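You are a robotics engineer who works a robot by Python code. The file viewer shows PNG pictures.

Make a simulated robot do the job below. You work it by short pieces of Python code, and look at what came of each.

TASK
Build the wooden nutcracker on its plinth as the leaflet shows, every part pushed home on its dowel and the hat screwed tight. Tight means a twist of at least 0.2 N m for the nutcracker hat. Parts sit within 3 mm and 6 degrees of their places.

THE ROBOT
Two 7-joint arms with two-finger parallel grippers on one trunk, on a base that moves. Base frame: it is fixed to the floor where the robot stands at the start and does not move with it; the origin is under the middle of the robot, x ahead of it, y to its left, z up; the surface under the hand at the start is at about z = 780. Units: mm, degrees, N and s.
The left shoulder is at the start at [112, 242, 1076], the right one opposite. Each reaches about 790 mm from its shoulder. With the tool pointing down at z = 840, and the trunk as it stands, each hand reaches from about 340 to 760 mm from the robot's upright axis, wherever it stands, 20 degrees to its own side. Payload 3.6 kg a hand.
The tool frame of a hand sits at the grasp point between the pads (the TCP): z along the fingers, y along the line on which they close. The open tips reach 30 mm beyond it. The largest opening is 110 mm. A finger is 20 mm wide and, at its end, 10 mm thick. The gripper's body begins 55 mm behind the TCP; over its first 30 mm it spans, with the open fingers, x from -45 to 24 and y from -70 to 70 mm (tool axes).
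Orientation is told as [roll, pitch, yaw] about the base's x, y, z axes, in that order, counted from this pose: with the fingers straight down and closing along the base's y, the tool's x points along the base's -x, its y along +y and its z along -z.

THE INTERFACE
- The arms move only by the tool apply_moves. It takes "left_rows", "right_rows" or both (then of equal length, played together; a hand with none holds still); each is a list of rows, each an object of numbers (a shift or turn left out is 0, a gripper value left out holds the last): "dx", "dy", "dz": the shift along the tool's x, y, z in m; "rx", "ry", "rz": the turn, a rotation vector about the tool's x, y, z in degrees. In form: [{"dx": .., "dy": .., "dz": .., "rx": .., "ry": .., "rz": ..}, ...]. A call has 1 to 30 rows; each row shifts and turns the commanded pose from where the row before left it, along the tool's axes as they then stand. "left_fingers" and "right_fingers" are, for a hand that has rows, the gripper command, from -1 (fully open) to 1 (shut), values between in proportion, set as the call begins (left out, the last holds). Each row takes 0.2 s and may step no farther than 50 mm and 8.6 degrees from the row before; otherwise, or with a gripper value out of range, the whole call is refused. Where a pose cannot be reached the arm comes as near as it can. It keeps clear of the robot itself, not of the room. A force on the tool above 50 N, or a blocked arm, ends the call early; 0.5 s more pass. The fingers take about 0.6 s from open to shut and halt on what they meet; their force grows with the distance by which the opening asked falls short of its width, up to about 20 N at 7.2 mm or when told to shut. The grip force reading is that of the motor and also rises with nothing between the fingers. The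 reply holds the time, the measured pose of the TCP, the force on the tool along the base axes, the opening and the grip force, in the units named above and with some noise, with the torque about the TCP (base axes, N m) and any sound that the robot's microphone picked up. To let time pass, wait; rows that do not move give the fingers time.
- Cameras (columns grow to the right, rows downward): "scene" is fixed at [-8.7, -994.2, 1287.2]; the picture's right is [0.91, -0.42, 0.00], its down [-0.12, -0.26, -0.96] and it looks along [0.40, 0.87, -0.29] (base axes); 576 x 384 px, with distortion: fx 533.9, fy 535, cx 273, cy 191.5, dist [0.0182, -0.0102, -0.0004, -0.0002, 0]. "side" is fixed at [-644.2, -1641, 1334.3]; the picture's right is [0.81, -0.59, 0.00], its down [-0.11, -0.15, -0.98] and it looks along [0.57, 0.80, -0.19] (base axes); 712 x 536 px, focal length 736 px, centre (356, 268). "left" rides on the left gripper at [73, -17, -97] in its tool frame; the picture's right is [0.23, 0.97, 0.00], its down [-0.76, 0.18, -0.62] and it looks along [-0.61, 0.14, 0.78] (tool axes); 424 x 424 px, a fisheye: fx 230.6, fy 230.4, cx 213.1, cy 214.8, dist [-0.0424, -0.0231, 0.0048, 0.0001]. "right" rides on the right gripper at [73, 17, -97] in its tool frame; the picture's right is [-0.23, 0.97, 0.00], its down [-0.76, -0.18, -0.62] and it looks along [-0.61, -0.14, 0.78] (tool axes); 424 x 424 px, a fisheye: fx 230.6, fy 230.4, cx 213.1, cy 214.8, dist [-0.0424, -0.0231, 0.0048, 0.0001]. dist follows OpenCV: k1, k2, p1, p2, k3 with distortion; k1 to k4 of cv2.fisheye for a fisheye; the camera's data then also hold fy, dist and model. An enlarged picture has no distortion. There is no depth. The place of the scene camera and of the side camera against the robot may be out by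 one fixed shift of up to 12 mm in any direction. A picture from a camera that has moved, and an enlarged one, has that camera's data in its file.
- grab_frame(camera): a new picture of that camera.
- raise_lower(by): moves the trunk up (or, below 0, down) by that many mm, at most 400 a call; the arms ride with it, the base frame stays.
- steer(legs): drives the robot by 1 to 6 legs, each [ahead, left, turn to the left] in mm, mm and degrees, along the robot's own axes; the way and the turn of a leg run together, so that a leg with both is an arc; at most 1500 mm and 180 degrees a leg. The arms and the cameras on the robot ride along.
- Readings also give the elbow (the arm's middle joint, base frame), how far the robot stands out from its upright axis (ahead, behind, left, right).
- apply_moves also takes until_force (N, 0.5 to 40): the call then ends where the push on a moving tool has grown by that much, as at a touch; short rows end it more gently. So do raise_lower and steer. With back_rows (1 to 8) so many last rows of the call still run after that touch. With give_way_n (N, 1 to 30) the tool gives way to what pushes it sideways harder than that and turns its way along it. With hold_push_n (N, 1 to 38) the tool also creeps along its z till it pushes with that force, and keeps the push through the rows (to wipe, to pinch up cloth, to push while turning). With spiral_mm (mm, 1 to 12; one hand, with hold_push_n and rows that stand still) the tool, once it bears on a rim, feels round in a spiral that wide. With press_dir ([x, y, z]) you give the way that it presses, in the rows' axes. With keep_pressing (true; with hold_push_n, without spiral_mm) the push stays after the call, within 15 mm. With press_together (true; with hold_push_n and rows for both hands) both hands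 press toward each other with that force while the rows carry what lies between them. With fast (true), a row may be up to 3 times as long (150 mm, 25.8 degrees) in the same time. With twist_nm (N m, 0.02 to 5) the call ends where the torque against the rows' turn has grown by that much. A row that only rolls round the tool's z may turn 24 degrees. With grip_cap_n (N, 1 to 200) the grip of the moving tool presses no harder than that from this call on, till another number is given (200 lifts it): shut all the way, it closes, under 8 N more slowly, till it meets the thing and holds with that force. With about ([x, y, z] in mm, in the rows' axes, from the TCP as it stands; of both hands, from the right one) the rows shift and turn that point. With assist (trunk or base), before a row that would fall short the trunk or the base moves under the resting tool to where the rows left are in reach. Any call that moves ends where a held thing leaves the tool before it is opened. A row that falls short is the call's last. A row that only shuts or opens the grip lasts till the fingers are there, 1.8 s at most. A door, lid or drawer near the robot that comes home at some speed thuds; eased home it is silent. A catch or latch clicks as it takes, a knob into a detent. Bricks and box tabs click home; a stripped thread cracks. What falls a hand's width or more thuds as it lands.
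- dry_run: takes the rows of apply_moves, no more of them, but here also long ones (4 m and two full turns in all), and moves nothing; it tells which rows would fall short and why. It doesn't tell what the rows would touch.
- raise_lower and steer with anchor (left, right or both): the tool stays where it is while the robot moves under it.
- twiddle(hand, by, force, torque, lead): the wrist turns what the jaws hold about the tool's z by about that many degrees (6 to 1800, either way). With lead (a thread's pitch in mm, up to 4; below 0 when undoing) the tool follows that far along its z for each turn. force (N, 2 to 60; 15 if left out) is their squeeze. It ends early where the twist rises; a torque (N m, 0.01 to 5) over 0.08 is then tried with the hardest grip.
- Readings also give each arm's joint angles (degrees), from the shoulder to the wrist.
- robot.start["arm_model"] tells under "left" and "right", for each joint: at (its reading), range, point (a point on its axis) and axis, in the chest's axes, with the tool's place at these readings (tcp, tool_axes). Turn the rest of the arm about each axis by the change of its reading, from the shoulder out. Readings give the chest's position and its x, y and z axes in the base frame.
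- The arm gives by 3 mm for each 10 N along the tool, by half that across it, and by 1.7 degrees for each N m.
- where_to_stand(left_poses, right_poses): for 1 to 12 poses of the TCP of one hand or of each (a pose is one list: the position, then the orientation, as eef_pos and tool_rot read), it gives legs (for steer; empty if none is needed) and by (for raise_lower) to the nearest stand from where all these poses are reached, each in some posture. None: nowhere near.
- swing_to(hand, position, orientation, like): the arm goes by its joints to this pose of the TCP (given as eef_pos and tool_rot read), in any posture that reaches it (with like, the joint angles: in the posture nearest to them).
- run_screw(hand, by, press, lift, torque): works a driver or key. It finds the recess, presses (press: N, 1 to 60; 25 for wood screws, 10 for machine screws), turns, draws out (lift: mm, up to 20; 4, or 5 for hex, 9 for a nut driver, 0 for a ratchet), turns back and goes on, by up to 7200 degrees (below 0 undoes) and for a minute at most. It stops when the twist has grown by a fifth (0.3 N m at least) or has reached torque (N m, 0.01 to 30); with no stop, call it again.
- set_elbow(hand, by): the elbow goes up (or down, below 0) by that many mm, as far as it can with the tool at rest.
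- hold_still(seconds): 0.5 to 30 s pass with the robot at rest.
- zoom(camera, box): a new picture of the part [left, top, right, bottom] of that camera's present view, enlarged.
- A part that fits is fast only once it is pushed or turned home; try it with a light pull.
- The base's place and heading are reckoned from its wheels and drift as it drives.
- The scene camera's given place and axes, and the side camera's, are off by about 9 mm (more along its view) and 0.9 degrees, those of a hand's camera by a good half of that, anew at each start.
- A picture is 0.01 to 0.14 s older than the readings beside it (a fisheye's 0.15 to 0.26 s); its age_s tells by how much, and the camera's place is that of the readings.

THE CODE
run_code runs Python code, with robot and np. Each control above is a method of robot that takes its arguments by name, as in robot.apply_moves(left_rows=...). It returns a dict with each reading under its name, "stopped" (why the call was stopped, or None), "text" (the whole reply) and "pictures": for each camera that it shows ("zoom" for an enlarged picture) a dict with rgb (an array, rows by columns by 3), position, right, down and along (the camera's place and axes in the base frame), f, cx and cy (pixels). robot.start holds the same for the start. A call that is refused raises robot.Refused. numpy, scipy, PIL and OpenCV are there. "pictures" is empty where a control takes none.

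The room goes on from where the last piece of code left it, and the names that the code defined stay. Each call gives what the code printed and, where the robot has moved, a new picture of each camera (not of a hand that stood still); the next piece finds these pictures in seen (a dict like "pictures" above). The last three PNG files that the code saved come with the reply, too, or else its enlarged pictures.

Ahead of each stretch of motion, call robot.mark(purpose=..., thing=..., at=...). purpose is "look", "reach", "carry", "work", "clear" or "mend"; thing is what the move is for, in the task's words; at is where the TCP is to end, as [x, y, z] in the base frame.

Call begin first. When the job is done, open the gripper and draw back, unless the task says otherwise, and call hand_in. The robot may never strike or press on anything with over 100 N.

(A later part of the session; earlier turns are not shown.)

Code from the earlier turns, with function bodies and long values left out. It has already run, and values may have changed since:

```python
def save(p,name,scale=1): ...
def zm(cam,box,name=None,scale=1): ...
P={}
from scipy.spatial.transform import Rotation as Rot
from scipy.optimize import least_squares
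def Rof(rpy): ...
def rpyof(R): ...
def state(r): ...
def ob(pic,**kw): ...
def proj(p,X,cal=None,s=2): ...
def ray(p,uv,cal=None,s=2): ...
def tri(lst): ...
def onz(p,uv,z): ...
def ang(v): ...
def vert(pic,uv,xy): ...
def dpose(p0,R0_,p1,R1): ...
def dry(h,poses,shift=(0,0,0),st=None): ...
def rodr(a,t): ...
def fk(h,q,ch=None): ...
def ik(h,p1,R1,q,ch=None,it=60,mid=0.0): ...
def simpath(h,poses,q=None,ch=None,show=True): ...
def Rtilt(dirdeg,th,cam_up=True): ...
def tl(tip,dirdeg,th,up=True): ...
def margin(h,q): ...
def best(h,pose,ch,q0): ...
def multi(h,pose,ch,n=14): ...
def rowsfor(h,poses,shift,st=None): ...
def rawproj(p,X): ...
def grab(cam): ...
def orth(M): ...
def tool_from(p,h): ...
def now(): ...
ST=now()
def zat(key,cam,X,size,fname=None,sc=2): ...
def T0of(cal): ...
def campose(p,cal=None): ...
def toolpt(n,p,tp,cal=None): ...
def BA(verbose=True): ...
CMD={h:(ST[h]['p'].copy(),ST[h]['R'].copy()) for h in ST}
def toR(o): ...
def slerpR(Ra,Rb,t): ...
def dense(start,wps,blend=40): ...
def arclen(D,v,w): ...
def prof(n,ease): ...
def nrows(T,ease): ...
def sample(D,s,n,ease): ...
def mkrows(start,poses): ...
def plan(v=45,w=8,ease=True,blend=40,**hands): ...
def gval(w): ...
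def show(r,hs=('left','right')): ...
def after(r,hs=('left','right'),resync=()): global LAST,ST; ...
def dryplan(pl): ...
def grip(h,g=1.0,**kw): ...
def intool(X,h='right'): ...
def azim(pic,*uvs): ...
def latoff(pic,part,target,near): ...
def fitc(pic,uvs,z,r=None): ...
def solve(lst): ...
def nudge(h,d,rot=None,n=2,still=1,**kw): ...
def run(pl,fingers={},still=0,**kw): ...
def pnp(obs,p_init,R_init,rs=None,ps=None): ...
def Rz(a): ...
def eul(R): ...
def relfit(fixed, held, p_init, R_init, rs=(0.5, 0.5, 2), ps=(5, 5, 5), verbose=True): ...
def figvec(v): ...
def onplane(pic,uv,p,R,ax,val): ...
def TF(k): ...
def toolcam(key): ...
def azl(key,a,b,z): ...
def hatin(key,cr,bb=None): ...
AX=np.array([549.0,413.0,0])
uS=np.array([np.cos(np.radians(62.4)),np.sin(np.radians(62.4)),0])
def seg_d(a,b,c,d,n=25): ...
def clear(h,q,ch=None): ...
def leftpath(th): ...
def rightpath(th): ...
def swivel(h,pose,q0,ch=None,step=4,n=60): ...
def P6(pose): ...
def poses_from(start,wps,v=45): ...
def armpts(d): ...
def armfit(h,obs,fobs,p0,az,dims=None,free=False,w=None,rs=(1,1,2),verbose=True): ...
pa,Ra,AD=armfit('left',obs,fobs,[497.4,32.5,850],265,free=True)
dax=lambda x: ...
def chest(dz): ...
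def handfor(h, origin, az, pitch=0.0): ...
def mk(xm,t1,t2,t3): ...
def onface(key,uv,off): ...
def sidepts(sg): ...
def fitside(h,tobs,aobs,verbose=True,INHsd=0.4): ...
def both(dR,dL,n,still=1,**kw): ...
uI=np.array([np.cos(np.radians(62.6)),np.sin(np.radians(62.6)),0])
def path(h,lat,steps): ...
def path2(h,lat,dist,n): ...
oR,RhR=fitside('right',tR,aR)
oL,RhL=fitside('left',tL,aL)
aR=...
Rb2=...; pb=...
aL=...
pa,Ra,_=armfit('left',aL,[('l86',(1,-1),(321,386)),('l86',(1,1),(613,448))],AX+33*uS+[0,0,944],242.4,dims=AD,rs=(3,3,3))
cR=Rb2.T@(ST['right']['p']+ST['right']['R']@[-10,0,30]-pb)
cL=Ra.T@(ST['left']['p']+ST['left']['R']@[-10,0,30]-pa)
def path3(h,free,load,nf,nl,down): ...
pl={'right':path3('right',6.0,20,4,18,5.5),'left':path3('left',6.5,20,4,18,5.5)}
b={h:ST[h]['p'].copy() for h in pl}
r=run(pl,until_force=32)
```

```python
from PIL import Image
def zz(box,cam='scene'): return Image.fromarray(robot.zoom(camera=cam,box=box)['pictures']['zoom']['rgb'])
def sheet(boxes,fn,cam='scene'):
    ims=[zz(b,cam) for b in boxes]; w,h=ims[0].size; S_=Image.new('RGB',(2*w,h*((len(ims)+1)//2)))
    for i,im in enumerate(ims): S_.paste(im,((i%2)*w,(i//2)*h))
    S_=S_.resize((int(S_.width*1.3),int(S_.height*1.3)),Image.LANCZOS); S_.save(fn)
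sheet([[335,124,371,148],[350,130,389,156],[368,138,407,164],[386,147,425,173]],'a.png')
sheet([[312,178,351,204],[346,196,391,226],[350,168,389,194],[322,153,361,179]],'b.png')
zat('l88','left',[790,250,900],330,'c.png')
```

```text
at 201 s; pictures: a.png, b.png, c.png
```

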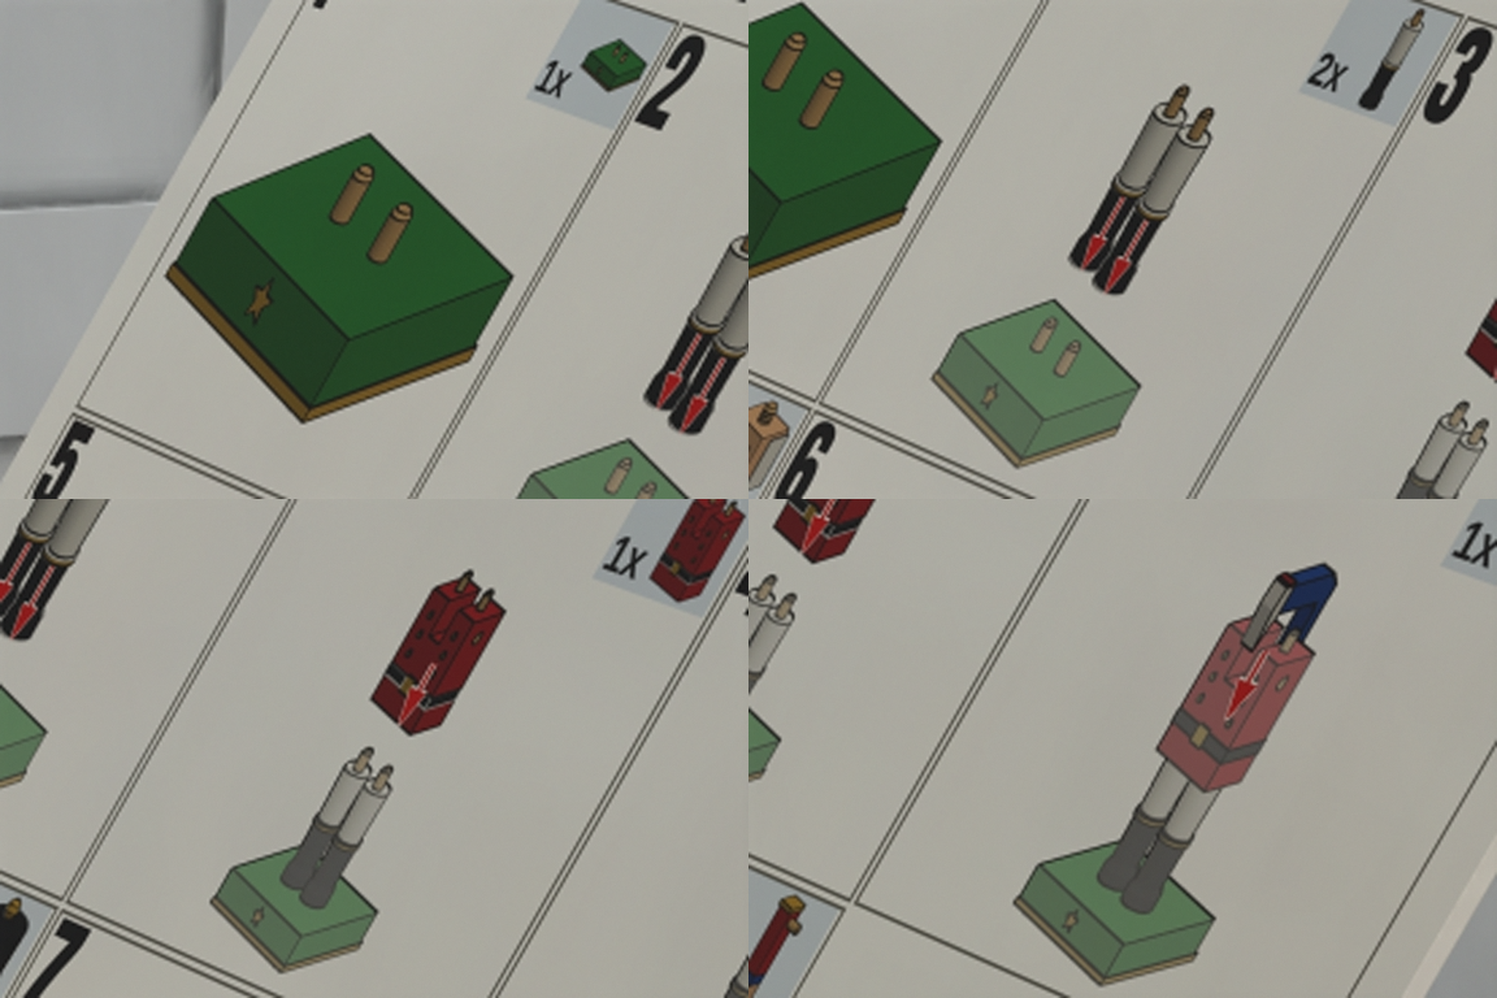

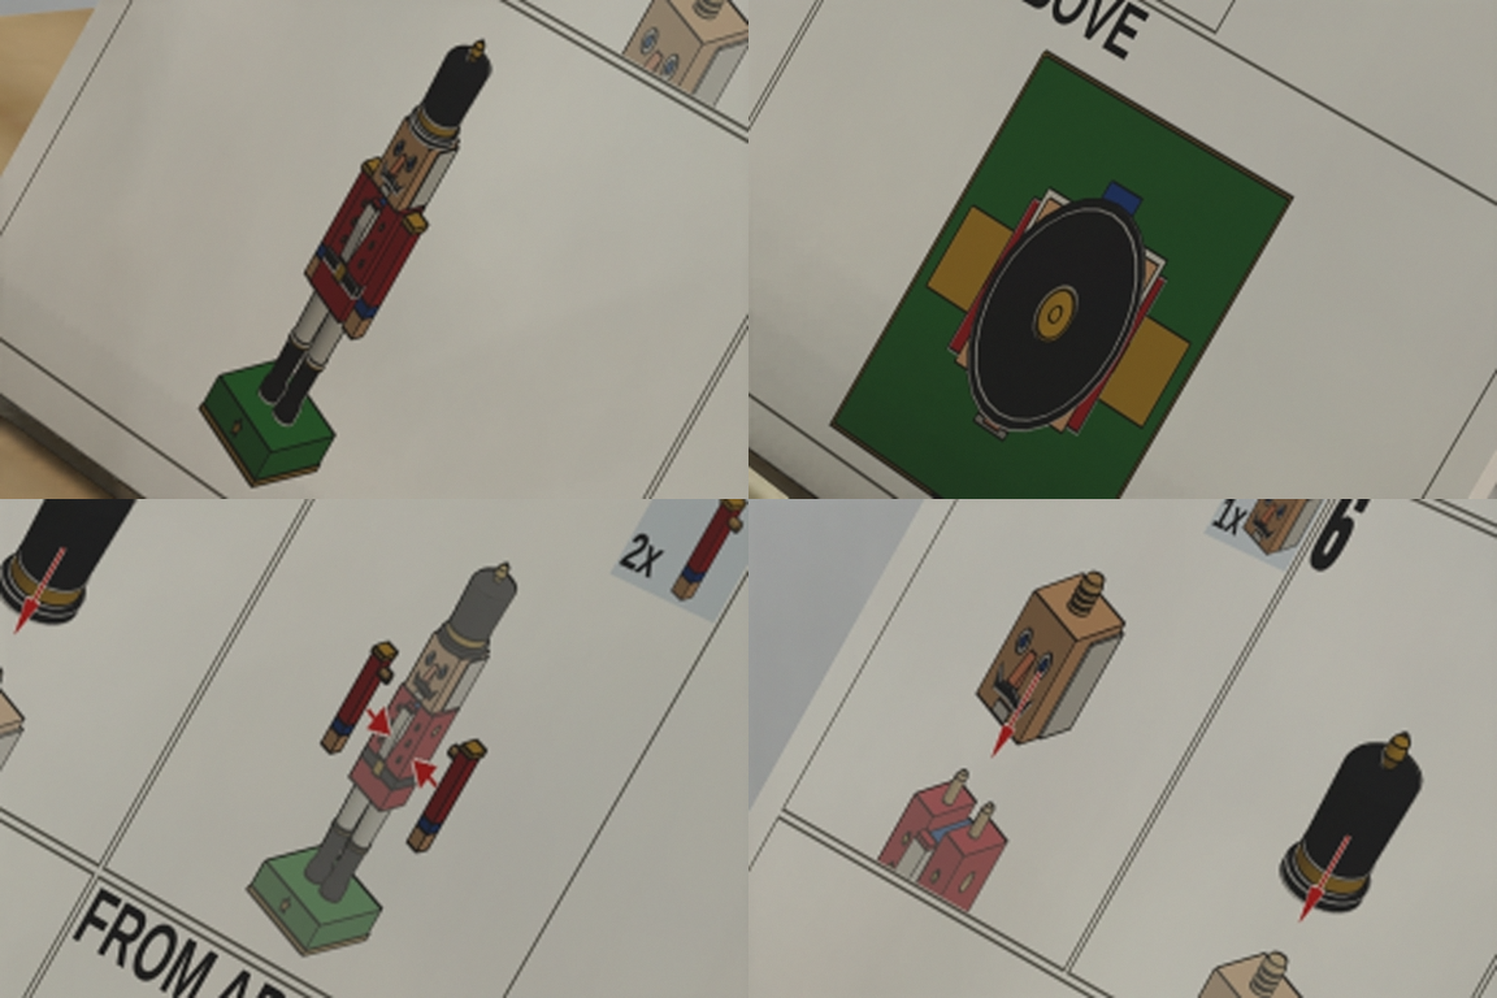

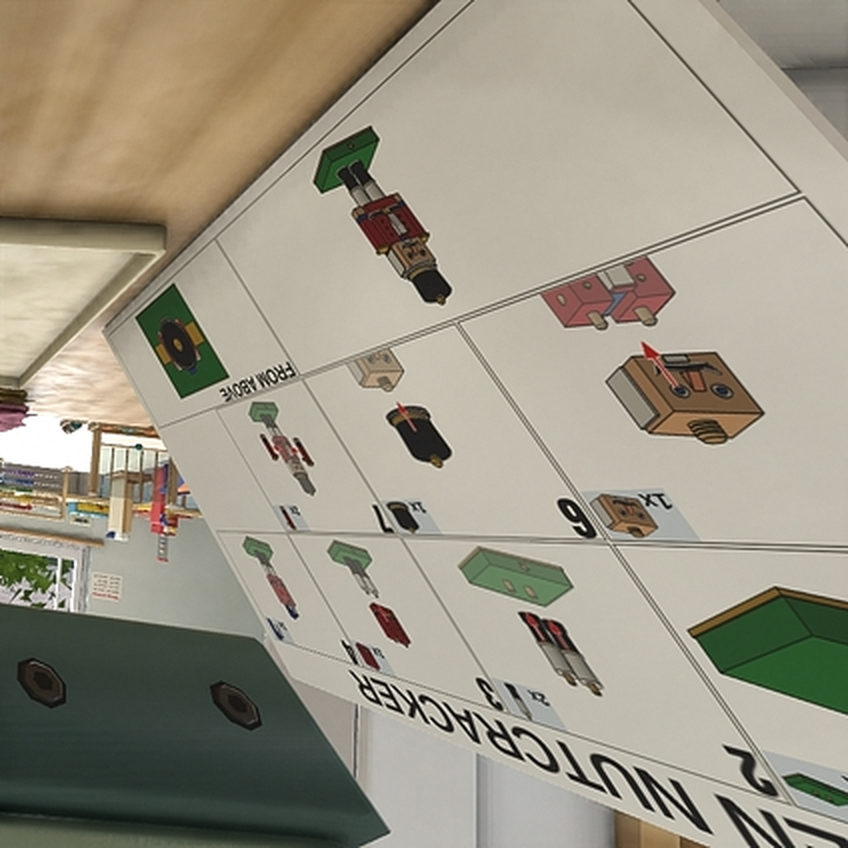

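```python
pr_,Rr_=CMD['right']; pl_,Rl_=CMD['left']
robot.mark(purpose='clear',thing='nutcracker arms',at=[float(x) for x in pr_-14*uI])
pl={'right':[(pr_-d*uI+[0,0,-z],Rr_) for d,z in((1.5,0.5),(5,0.5),(14,0))],'left':[(pl_+d*uI+[0,0,-z],Rl_) for d,z in((1.5,0.5),(5,0.5),(14,0))]}
print(dryplan(pl))
r=run(pl)
zat('r89','right',AX-35*uS+[0,0,925],105,'a.png'); zat('l89','left',AX+35*uS+[0,0,925],105,'b.png'); zat('s89','scene',AX-35*uS+[0,0,915],130,'c.png')
```

```text
every row is in reach
t 201.6 stopped: None
  right pos [507.87 336.34 956.53] rot [ -0.19 -44.    62.64] err [-0.26  1.88  2.59] F [0.6, -1.1, 0.1] T [-0.02, 0.02, -0.03] w 0.1 gf 16.0 q [73, 18, -108, 106, -164, 46, -139]
  left pos [591.54 491.46 954.97] rot [   0.24  -45.1  -117.98] err [ 0.41 -3.82  2.34] F [0.3, -0.6, 0.2] T [-0.01, -0.01, -0.02] w 0.1 gf 16.2 q [54, 37, -56, 61, 140, -112, -68]
  > left joints allow a turn about the tool's z of: [130.0, -260.0]
  > right joints allow a turn about the tool's z of: [350.0, -30.0]
at 202 s; pictures: scene, right, left, side, a.png, b.png, c.png
```

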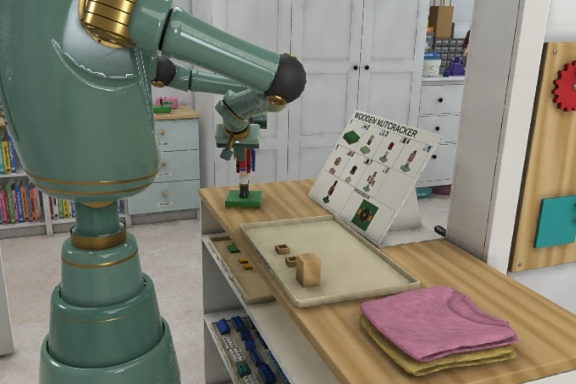

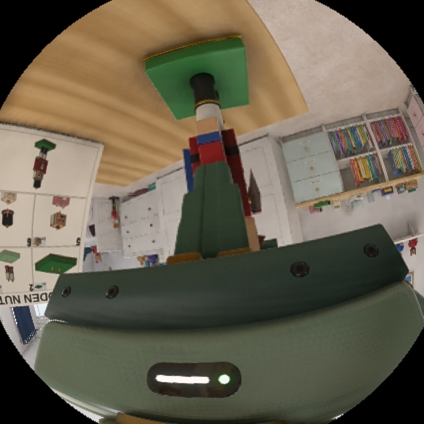

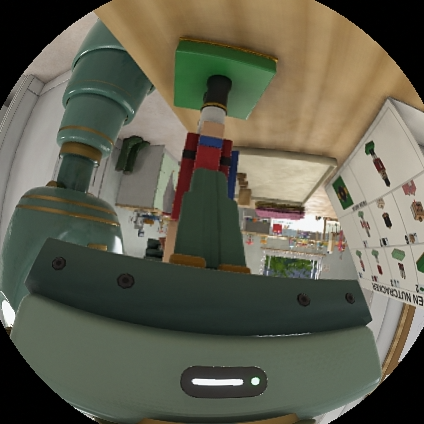

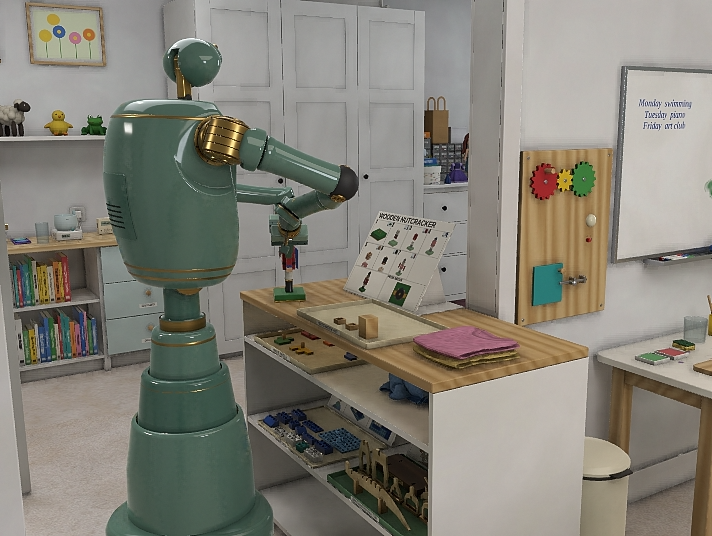

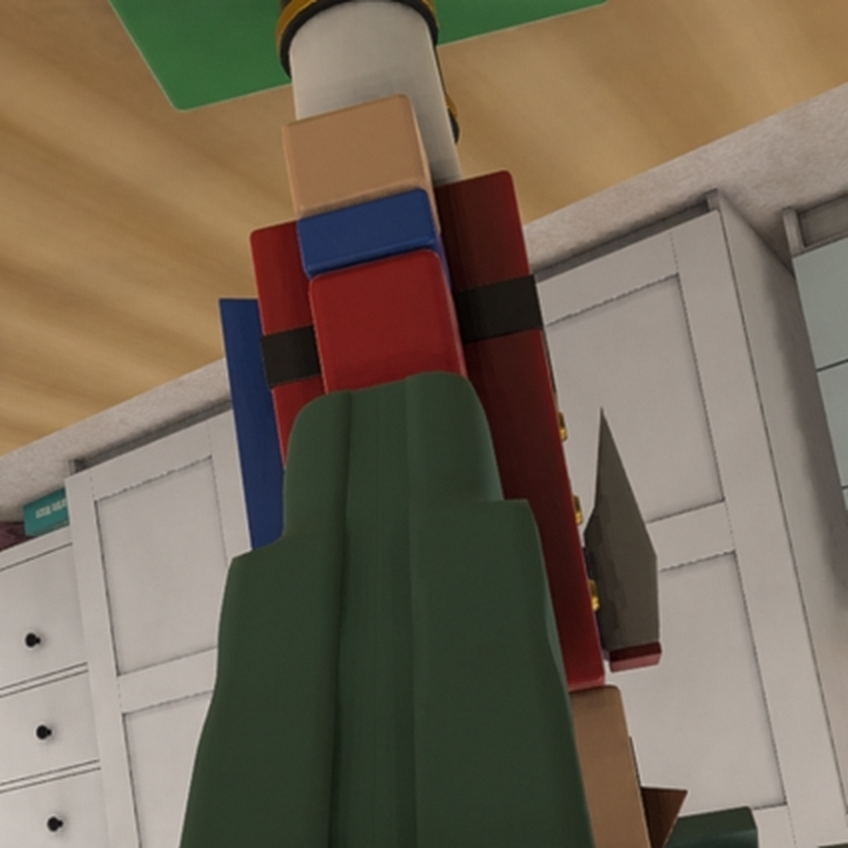

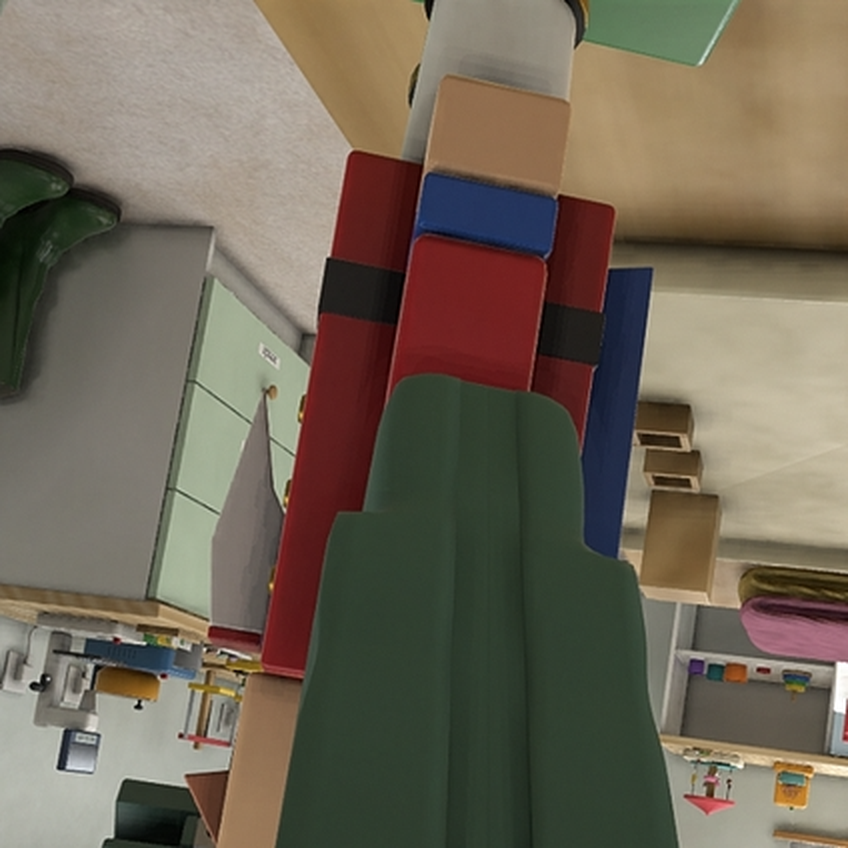

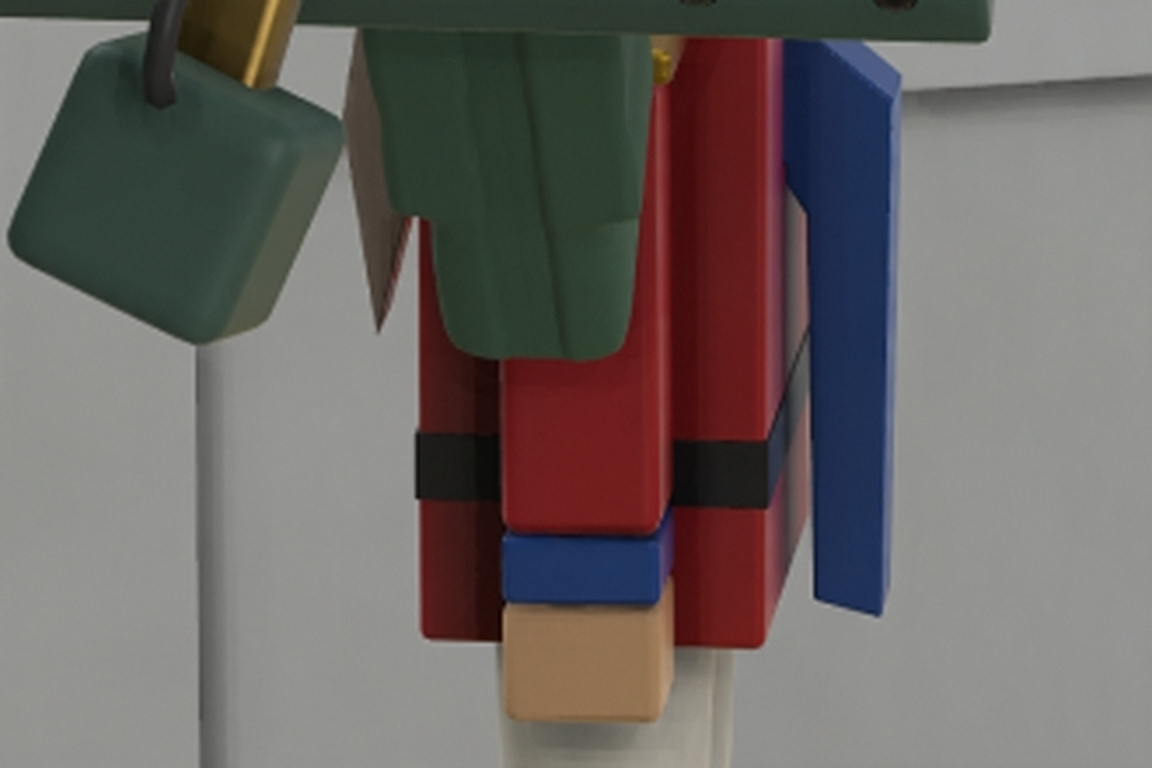

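```python
Rw=[tl(AX-100*uI+[5,0,955],64,36,False)+(30,),tl([565,215,1000],75,22,False)]
Lw=[tl(AX+100*uI+[0,0,950],245,42,False)+(30,),tl([520,585,1000],268,32,False)]
pl=plan(v=40,right=Rw,left=Lw); txt=dryplan(pl); print(len(pl['left']),txt)
if 'every row' in txt:
    robot.mark(purpose='clear',thing='nutcracker',at=[float(x) for x in pl['right'][-1][0]])
    r=run(pl,fingers={'left':-1.0,'right':-1.0})
    zat('r90','right',AX+[0,0,925],150,'a.png'); zat('l90','left',AX+[0,0,925],150,'b.png'); zat('s90','scene',AX+[0,0,920],450,'c.png')
```

```text
6 right hand would fall short: row 5, 6 (row 5: joint 7 at its end (1 is at the shoulder); short by 13.0 mm and 2.0 degrees; another posture of the arm reaches the last pose; with assist the robot looks for a place from which the rows are in reach)
at 202 s; pictures: scene, side
```

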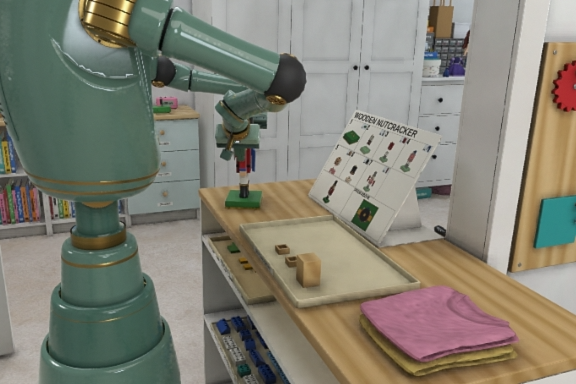

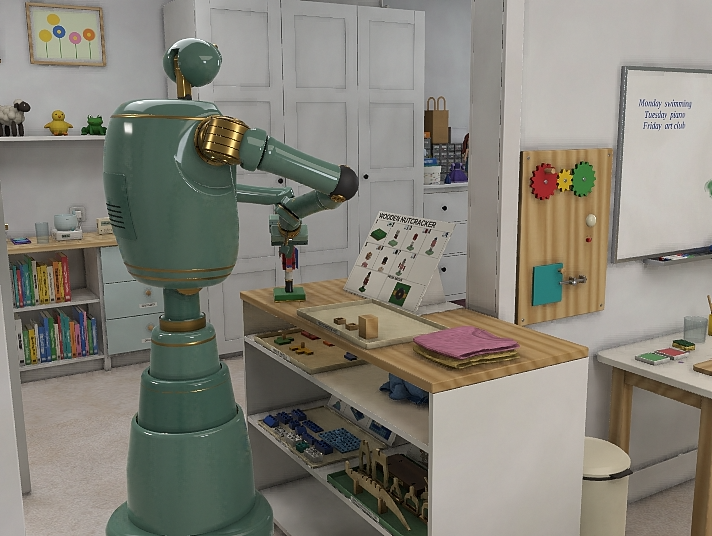

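```python
Rw=[tl(AX-100*uI+[5,0,955],62,36,False)+(30,),tl([570,235,1000],58,27,False)]
pl=plan(v=32,right=Rw,left=Lw); txt=dryplan(pl); print(len(pl['left']),txt)
if 'every row' in txt:
    robot.mark(purpose='clear',thing='nutcracker',at=[float(x) for x in pl['right'][-1][0]])
    r=run(pl,fingers={'left':-1.0,'right':-1.0})
    zat('r90','right',AX+[0,0,925],150,'a.png'); zat('l90','left',AX+[0,0,925],150,'b.png'); zat('s90','scene',AX+[0,0,920],450,'c.png')
```

```text
7 every row is in reach
t 204.1 stopped: None
  right pos [ 562.4   224.96 1027.16] rot [ -0.24 -27.19  58.19] err [-0.39  1.51  0.43] F [0.3, 1.1, -0.8] T [-0.02, 0.0, 0.05] w 109.7 gf 0.0 q [95, 29, -112, 109, -125, 53, -163]
  left pos [ 518.89  597.8  1026.13] rot [  0.02 -31.82 -91.99] err [-1.66 -3.08  0.69] F [0.0, -0.8, -0.3] T [0.01, 0.0, 0.0] w 110.2 gf 0.1 q [43, 72, -49, 101, 131, -87, -48]
  > left joints allow a turn about the tool's z of: [170.0, -230.0]
  > right joints allow a turn about the tool's z of: [360.0, -40.0]
at 204 s; pictures: scene, right, left, side, a.png, b.png, c.png
```

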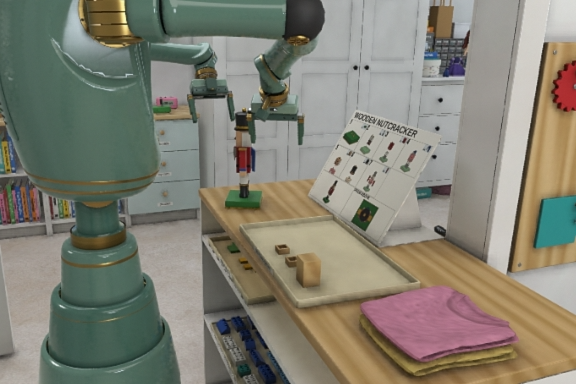

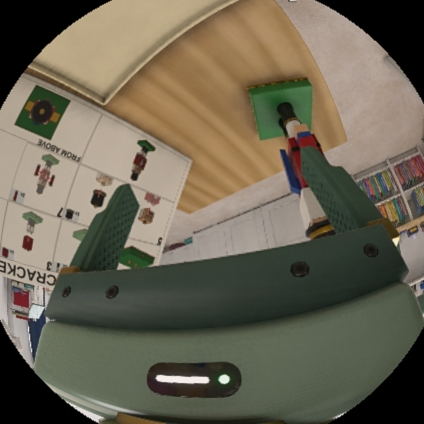

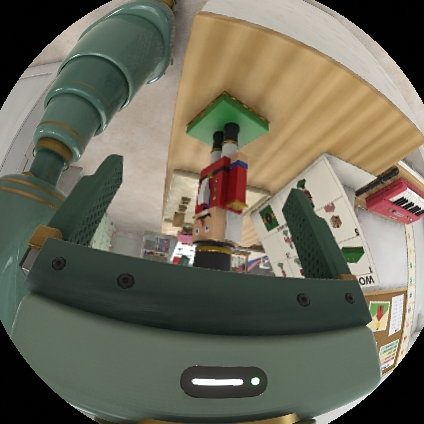

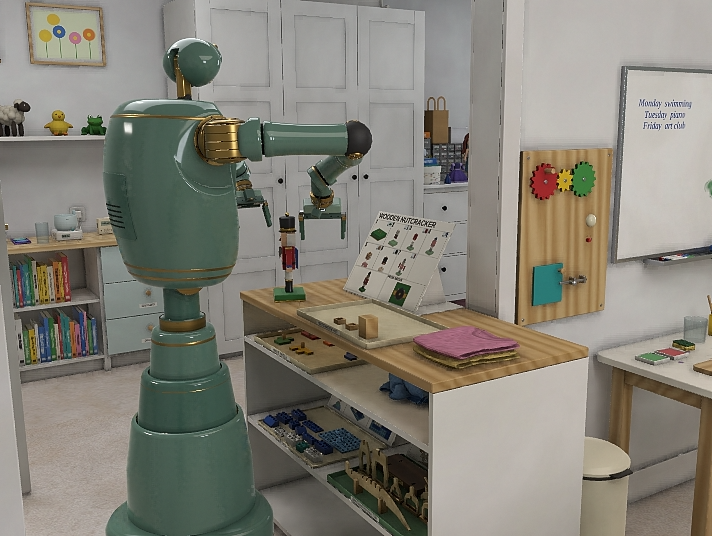

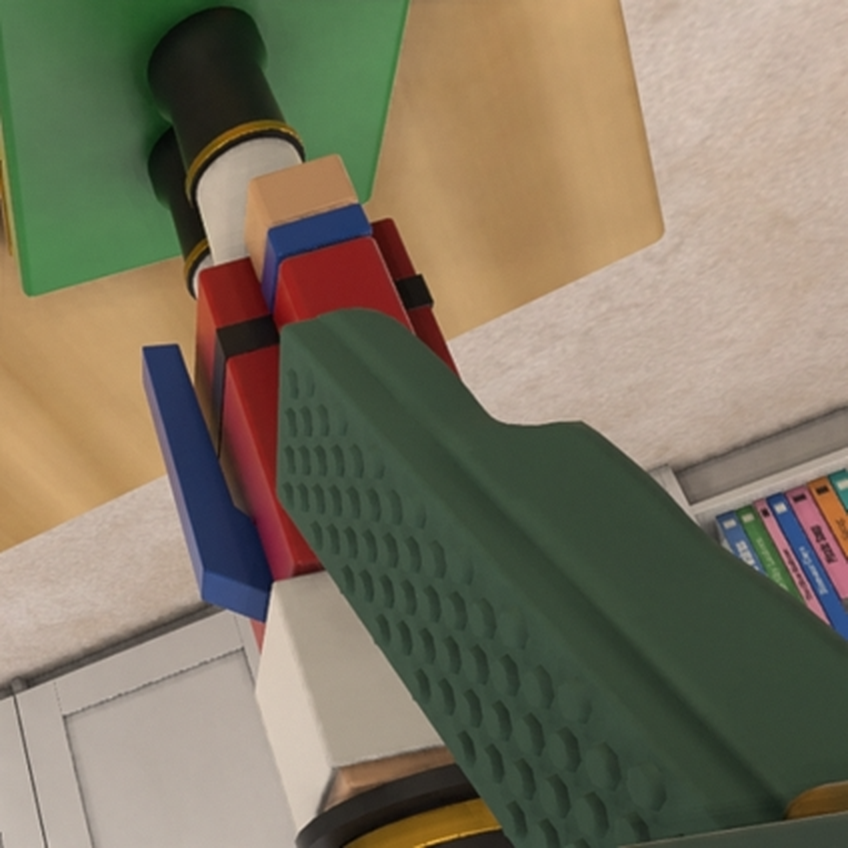

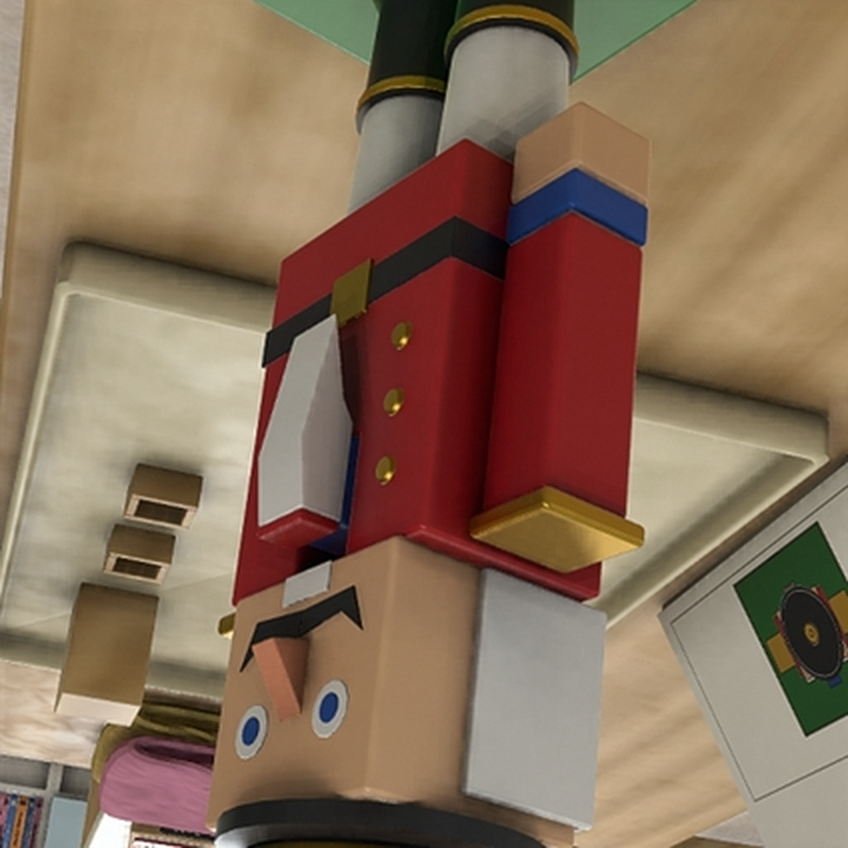

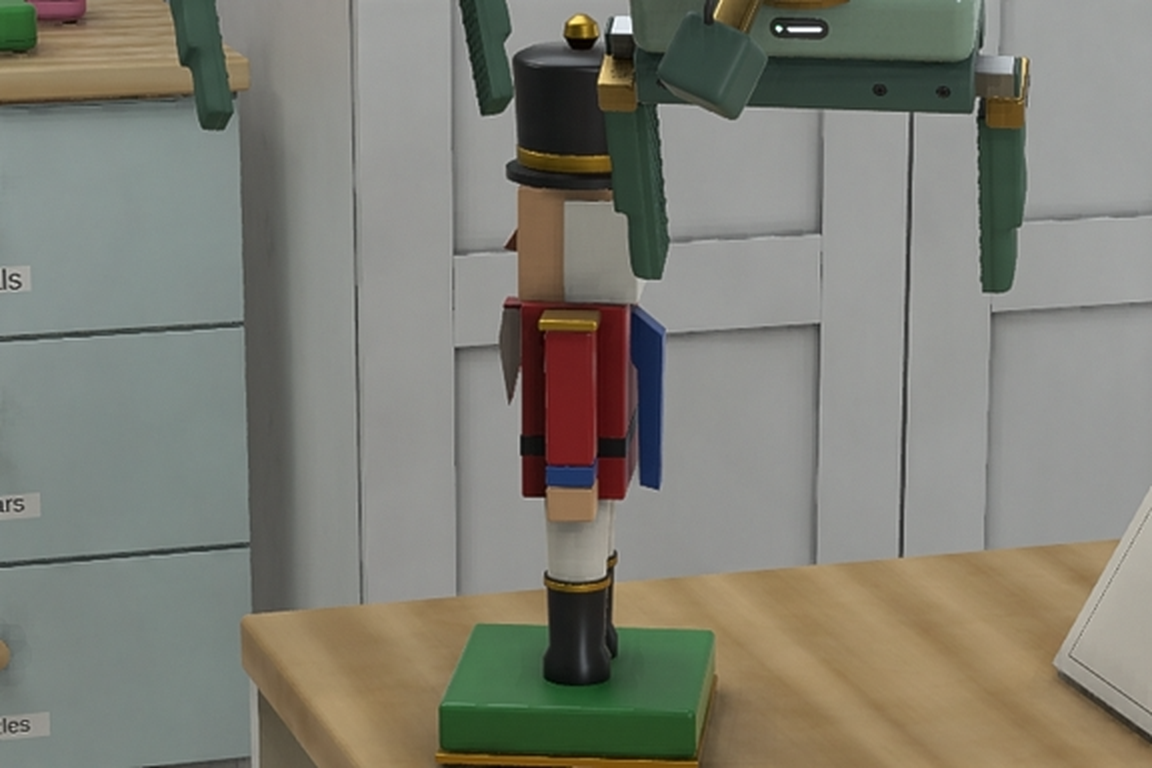

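```python
zat('s91','scene',AX+[0,0,925],190,'a.png'); zat('d91','side',AX+[0,0,925],190,'b.png'); zat('l91','left',AX+25*uS+[0,0,920],95,'c.png')
```

```text
at 204 s; pictures: a.png, b.png, c.png
```

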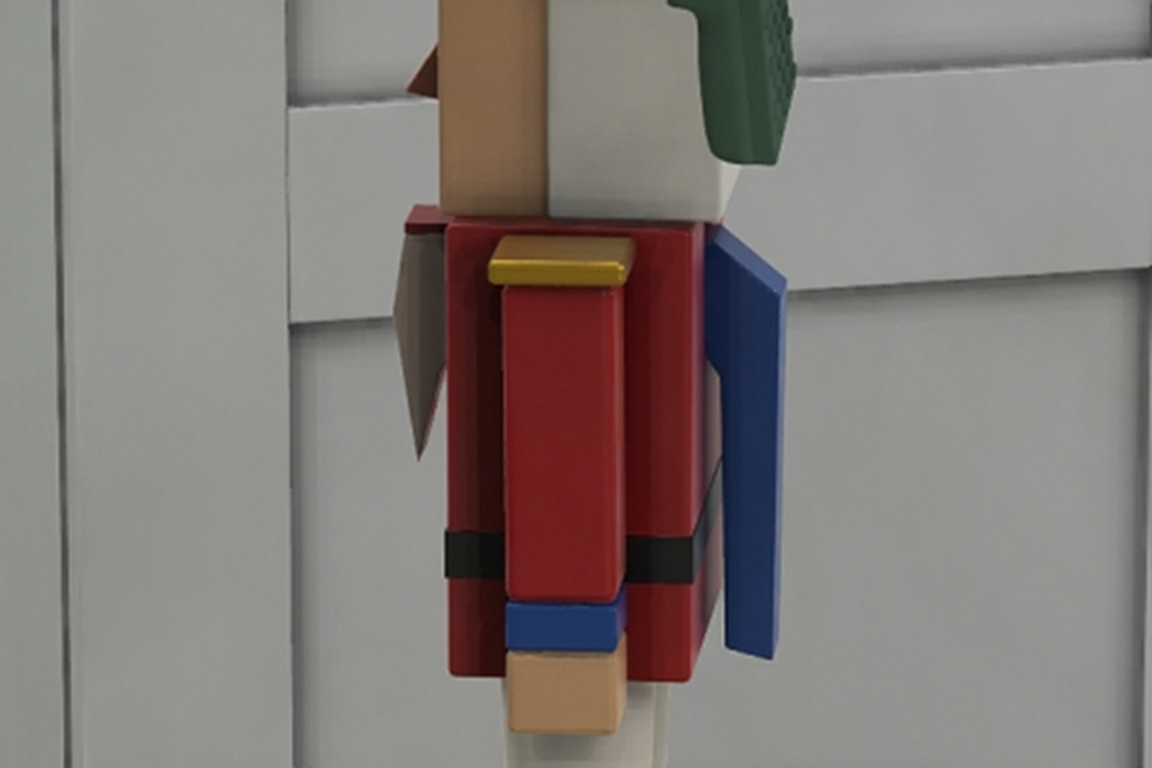

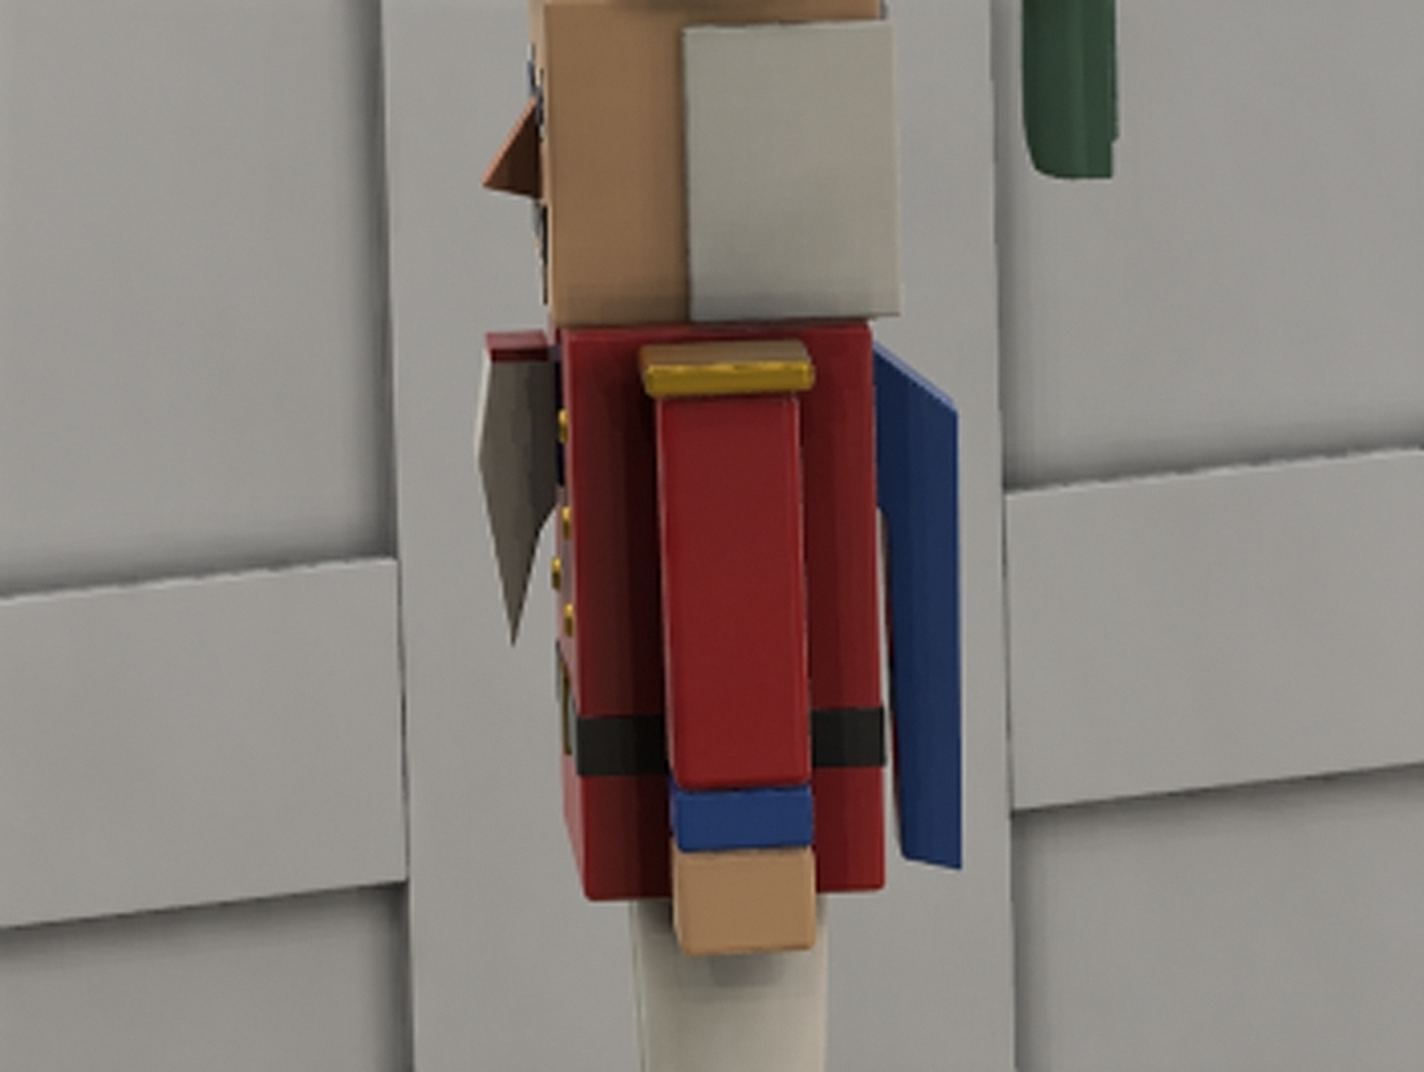

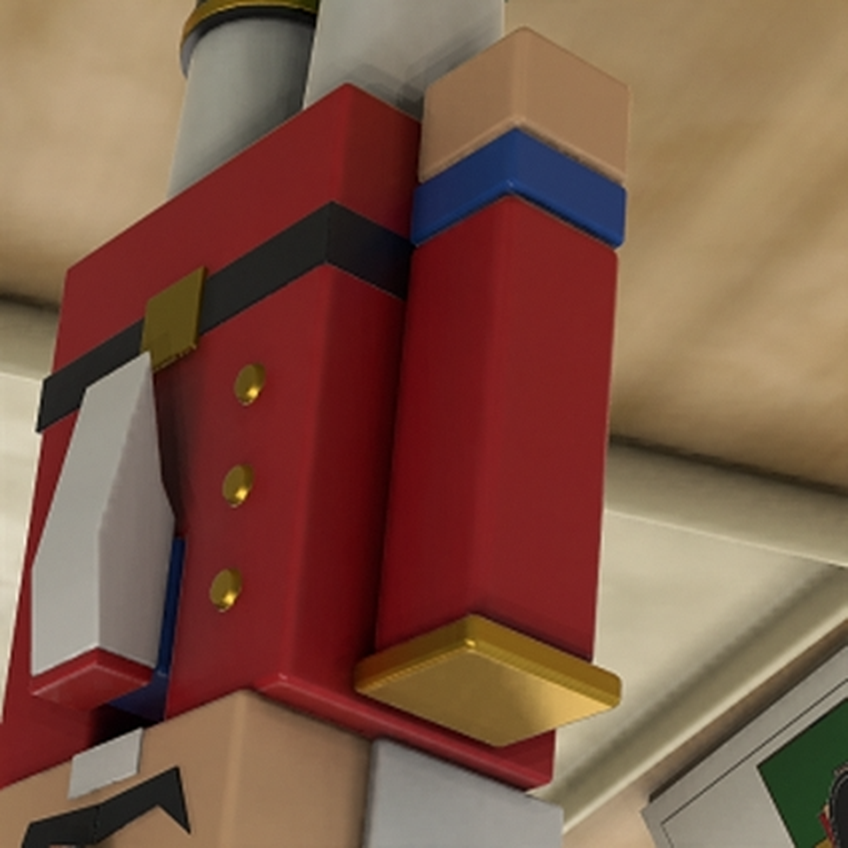

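```python
def finalfit(sg,tobs,aobs,hobs=()):
    T={k:np.array(v,float) for k,v in sidepts(sg).items()}; T.update({k+'2':np.array(v,float) for k,v in sidepts(-sg).items()})
    T.update(tF=np.array([19.7,29.7*sg,75.7]),tB=np.array([-19.7,29.7*sg,75.7]))
    m=armpts(AD); rv=lambda v:Rot.from_rotvec(np.radians(v)).as_matrix(); cams=sorted({P[o[0]]['cam'] for o in tobs})
    Rh=Rz(-90*sg); hole=np.array([0,30*sg,61.5])
    def res(x):
        Rt=rv(x[9:12])@Rz(152.4); pt=AX+[0,0,882]+x[6:9]; r=[]
        def add(pic,Xt,uv):
            p=P[pic]; i=12+3*cams.index(p['cam']); X=pt+Rt@Xt+x[i:i+3]; o,Rc=campose(p); r.extend((proj(p,X)-uv)/np.hypot(1.2,0.15*2*p['f']/((X-o)@Rc[:,2])))
        for pic,k,uv in tobs: add(pic,T[k],uv)
        for pic,k,uv in aobs: add(pic,hole+Rh@(x[:3]+rv(x[3:6])@m[k]),uv)
        res.n=len(r); r+=list(x[:3]/[5,0.7,0.7])+list(x[3:6]/5)+list(x[6:9]/3)+list(x[9:12]/[0.7,0.7,3])+list(x[12:]/3)
        return np.array(r)
    s=least_squares(res,np.zeros(12+3*len(cams))); sd=np.sqrt(np.diag(np.linalg.inv(s.jac.T@s.jac)))
    print('rms',np.round(np.sqrt((s.fun[:res.n]**2).mean()),2),'arm origin (in,left,up)',s.x[:3],'+-',sd[:3],'rot',s.x[3:6],'+-',sd[3:6],'torso rot',s.x[9:12])
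finalfit(-1,[('l91','bF',(349,83)),('l91','bF2',(68,269)),('l91','lF',(331,201)),('l91','uF',(326,263)),('l91','lF2',(43,379)),('l91','uF2',(36,434)),('l91','tF',(280,676)),('l91','tB',(553,781))],
  [('l91','bom',(510,193)),('l91','bop',(619,251)),('l91','bim',(412,247)),('l91','uom',(470,613)),('l91','eom',(468,642)),('l91','eop',(621,701)),('l91','uop',(621,676)),('l91','eim',(355,691)),('l91','eip',(497,747))])
finalfit(1,[('s91','bF',(449,676)),('s91','bB',(691,683)),('s91','uF',(444,530)),('s91','lF',(444,577)),('s91','uB',(693,537)),('s91','lB',(693,584)),('s91','tF',(448,226)),('s91','tB',(696,229)),
            ('d91','bF',(585,901)),('d91','bB',(886,889)),('d91','uF',(577,717)),('d91','lF',(578,777)),('d91','uB',(884,706)),('d91','lB',(886,766)),('d91','tF',(568,335)),('d91','tB',(872,326)),
            ('r90','bB',(198,270)),('r90','bF',(391,217)),('r90','lB',(215,330)),('r90','uB',(225,360)),('r90','lF',(422,274)),('r90','uF',(434,303))],
  [('s91','bop',(506,598)),('s91','bom',(616,602)),('s91','eop',(488,263)),('s91','eom',(625,266)),('s91','eip',(501,236)),('s91','eim',(636,239)),('s91','uop',(488,282)),('s91','uom',(625,286)),
   ('d91','bop',(675,787)),('d91','bom',(811,782)),('d91','eop',(645,369)),('d91','eom',(814,364)),('d91','eip',(640,346)),('d91','eim',(806,341)),('d91','uop',(646,396)),('d91','uom',(815,391)),
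   ('r90','bom',(279,262)),('r90','bop',(372,235))])
print('head yaw',azl('l90',(603,616),(484,570),958),azl('l90',(590,829),(466,791),997),'torso',azl('l90',(598,592),(418,527),957))
for nm,uv in (('beard tip',(419,460)),('lever end',(772,660)),('lip',(406,222))): print(nm,onface('s91',uv,0 if nm=='beard tip' else 7))
print('torso top corners',onface('s91',(448,226),30),onface('s91',(696,229),30))
```

```text
rms 1.19 arm origin (in,left,up) [-1.7  -0.53 -0.14] +- [0.57 0.46 0.37] rot [ 0.    0.06 -0.29] +- [0.28 0.28 0.44] torso rot [ 0.01 -0.08  0.31]
rms 0.86 arm origin (in,left,up) [-2.18 -0.14 -0.23] +- [0.59 0.14 0.18] rot [-0.45 -0.85 -0.93] +- [0.16 0.54 0.63] torso rot [-0.06  0.25  0.83]
head yaw (np.float64(152.6), array([571.9, 428.5, 958. ]), np.float64(27.7)) (np.float64(151.6), array([572.1, 429.1, 997. ]), np.float64(27.8)) torso (np.float64(155.7), array([563.3, 438.6, 957. ]), np.float64(38.3))
beard tip [ 26.73 911.13]
lever end [-32.68 880.38]
lip [ 27.74 952.91]
torso top corners [ 18.1  957.56] [-22.01 958.1 ]
at 204 s; pictures: none, as the robot has not moved
```

```python
zat('r92','right',[770,30,830],150,'a.png')
p=robot.zoom(camera='scene',box=[342,196,396,234])['pictures']['zoom']; save(p,'b.png',2)
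print(seen.keys() if 'seen' in globals() else None)
p=robot.zoom(camera='right',box=[8,78,76,146])['pictures']['zoom']; p['cam']='right'; P['r93']=p; save(p,'c.png',2)
```

```text
dict_keys(['scene', 'right', 'left', 'side'])
at 204 s; pictures: a.png, b.png, c.png
```

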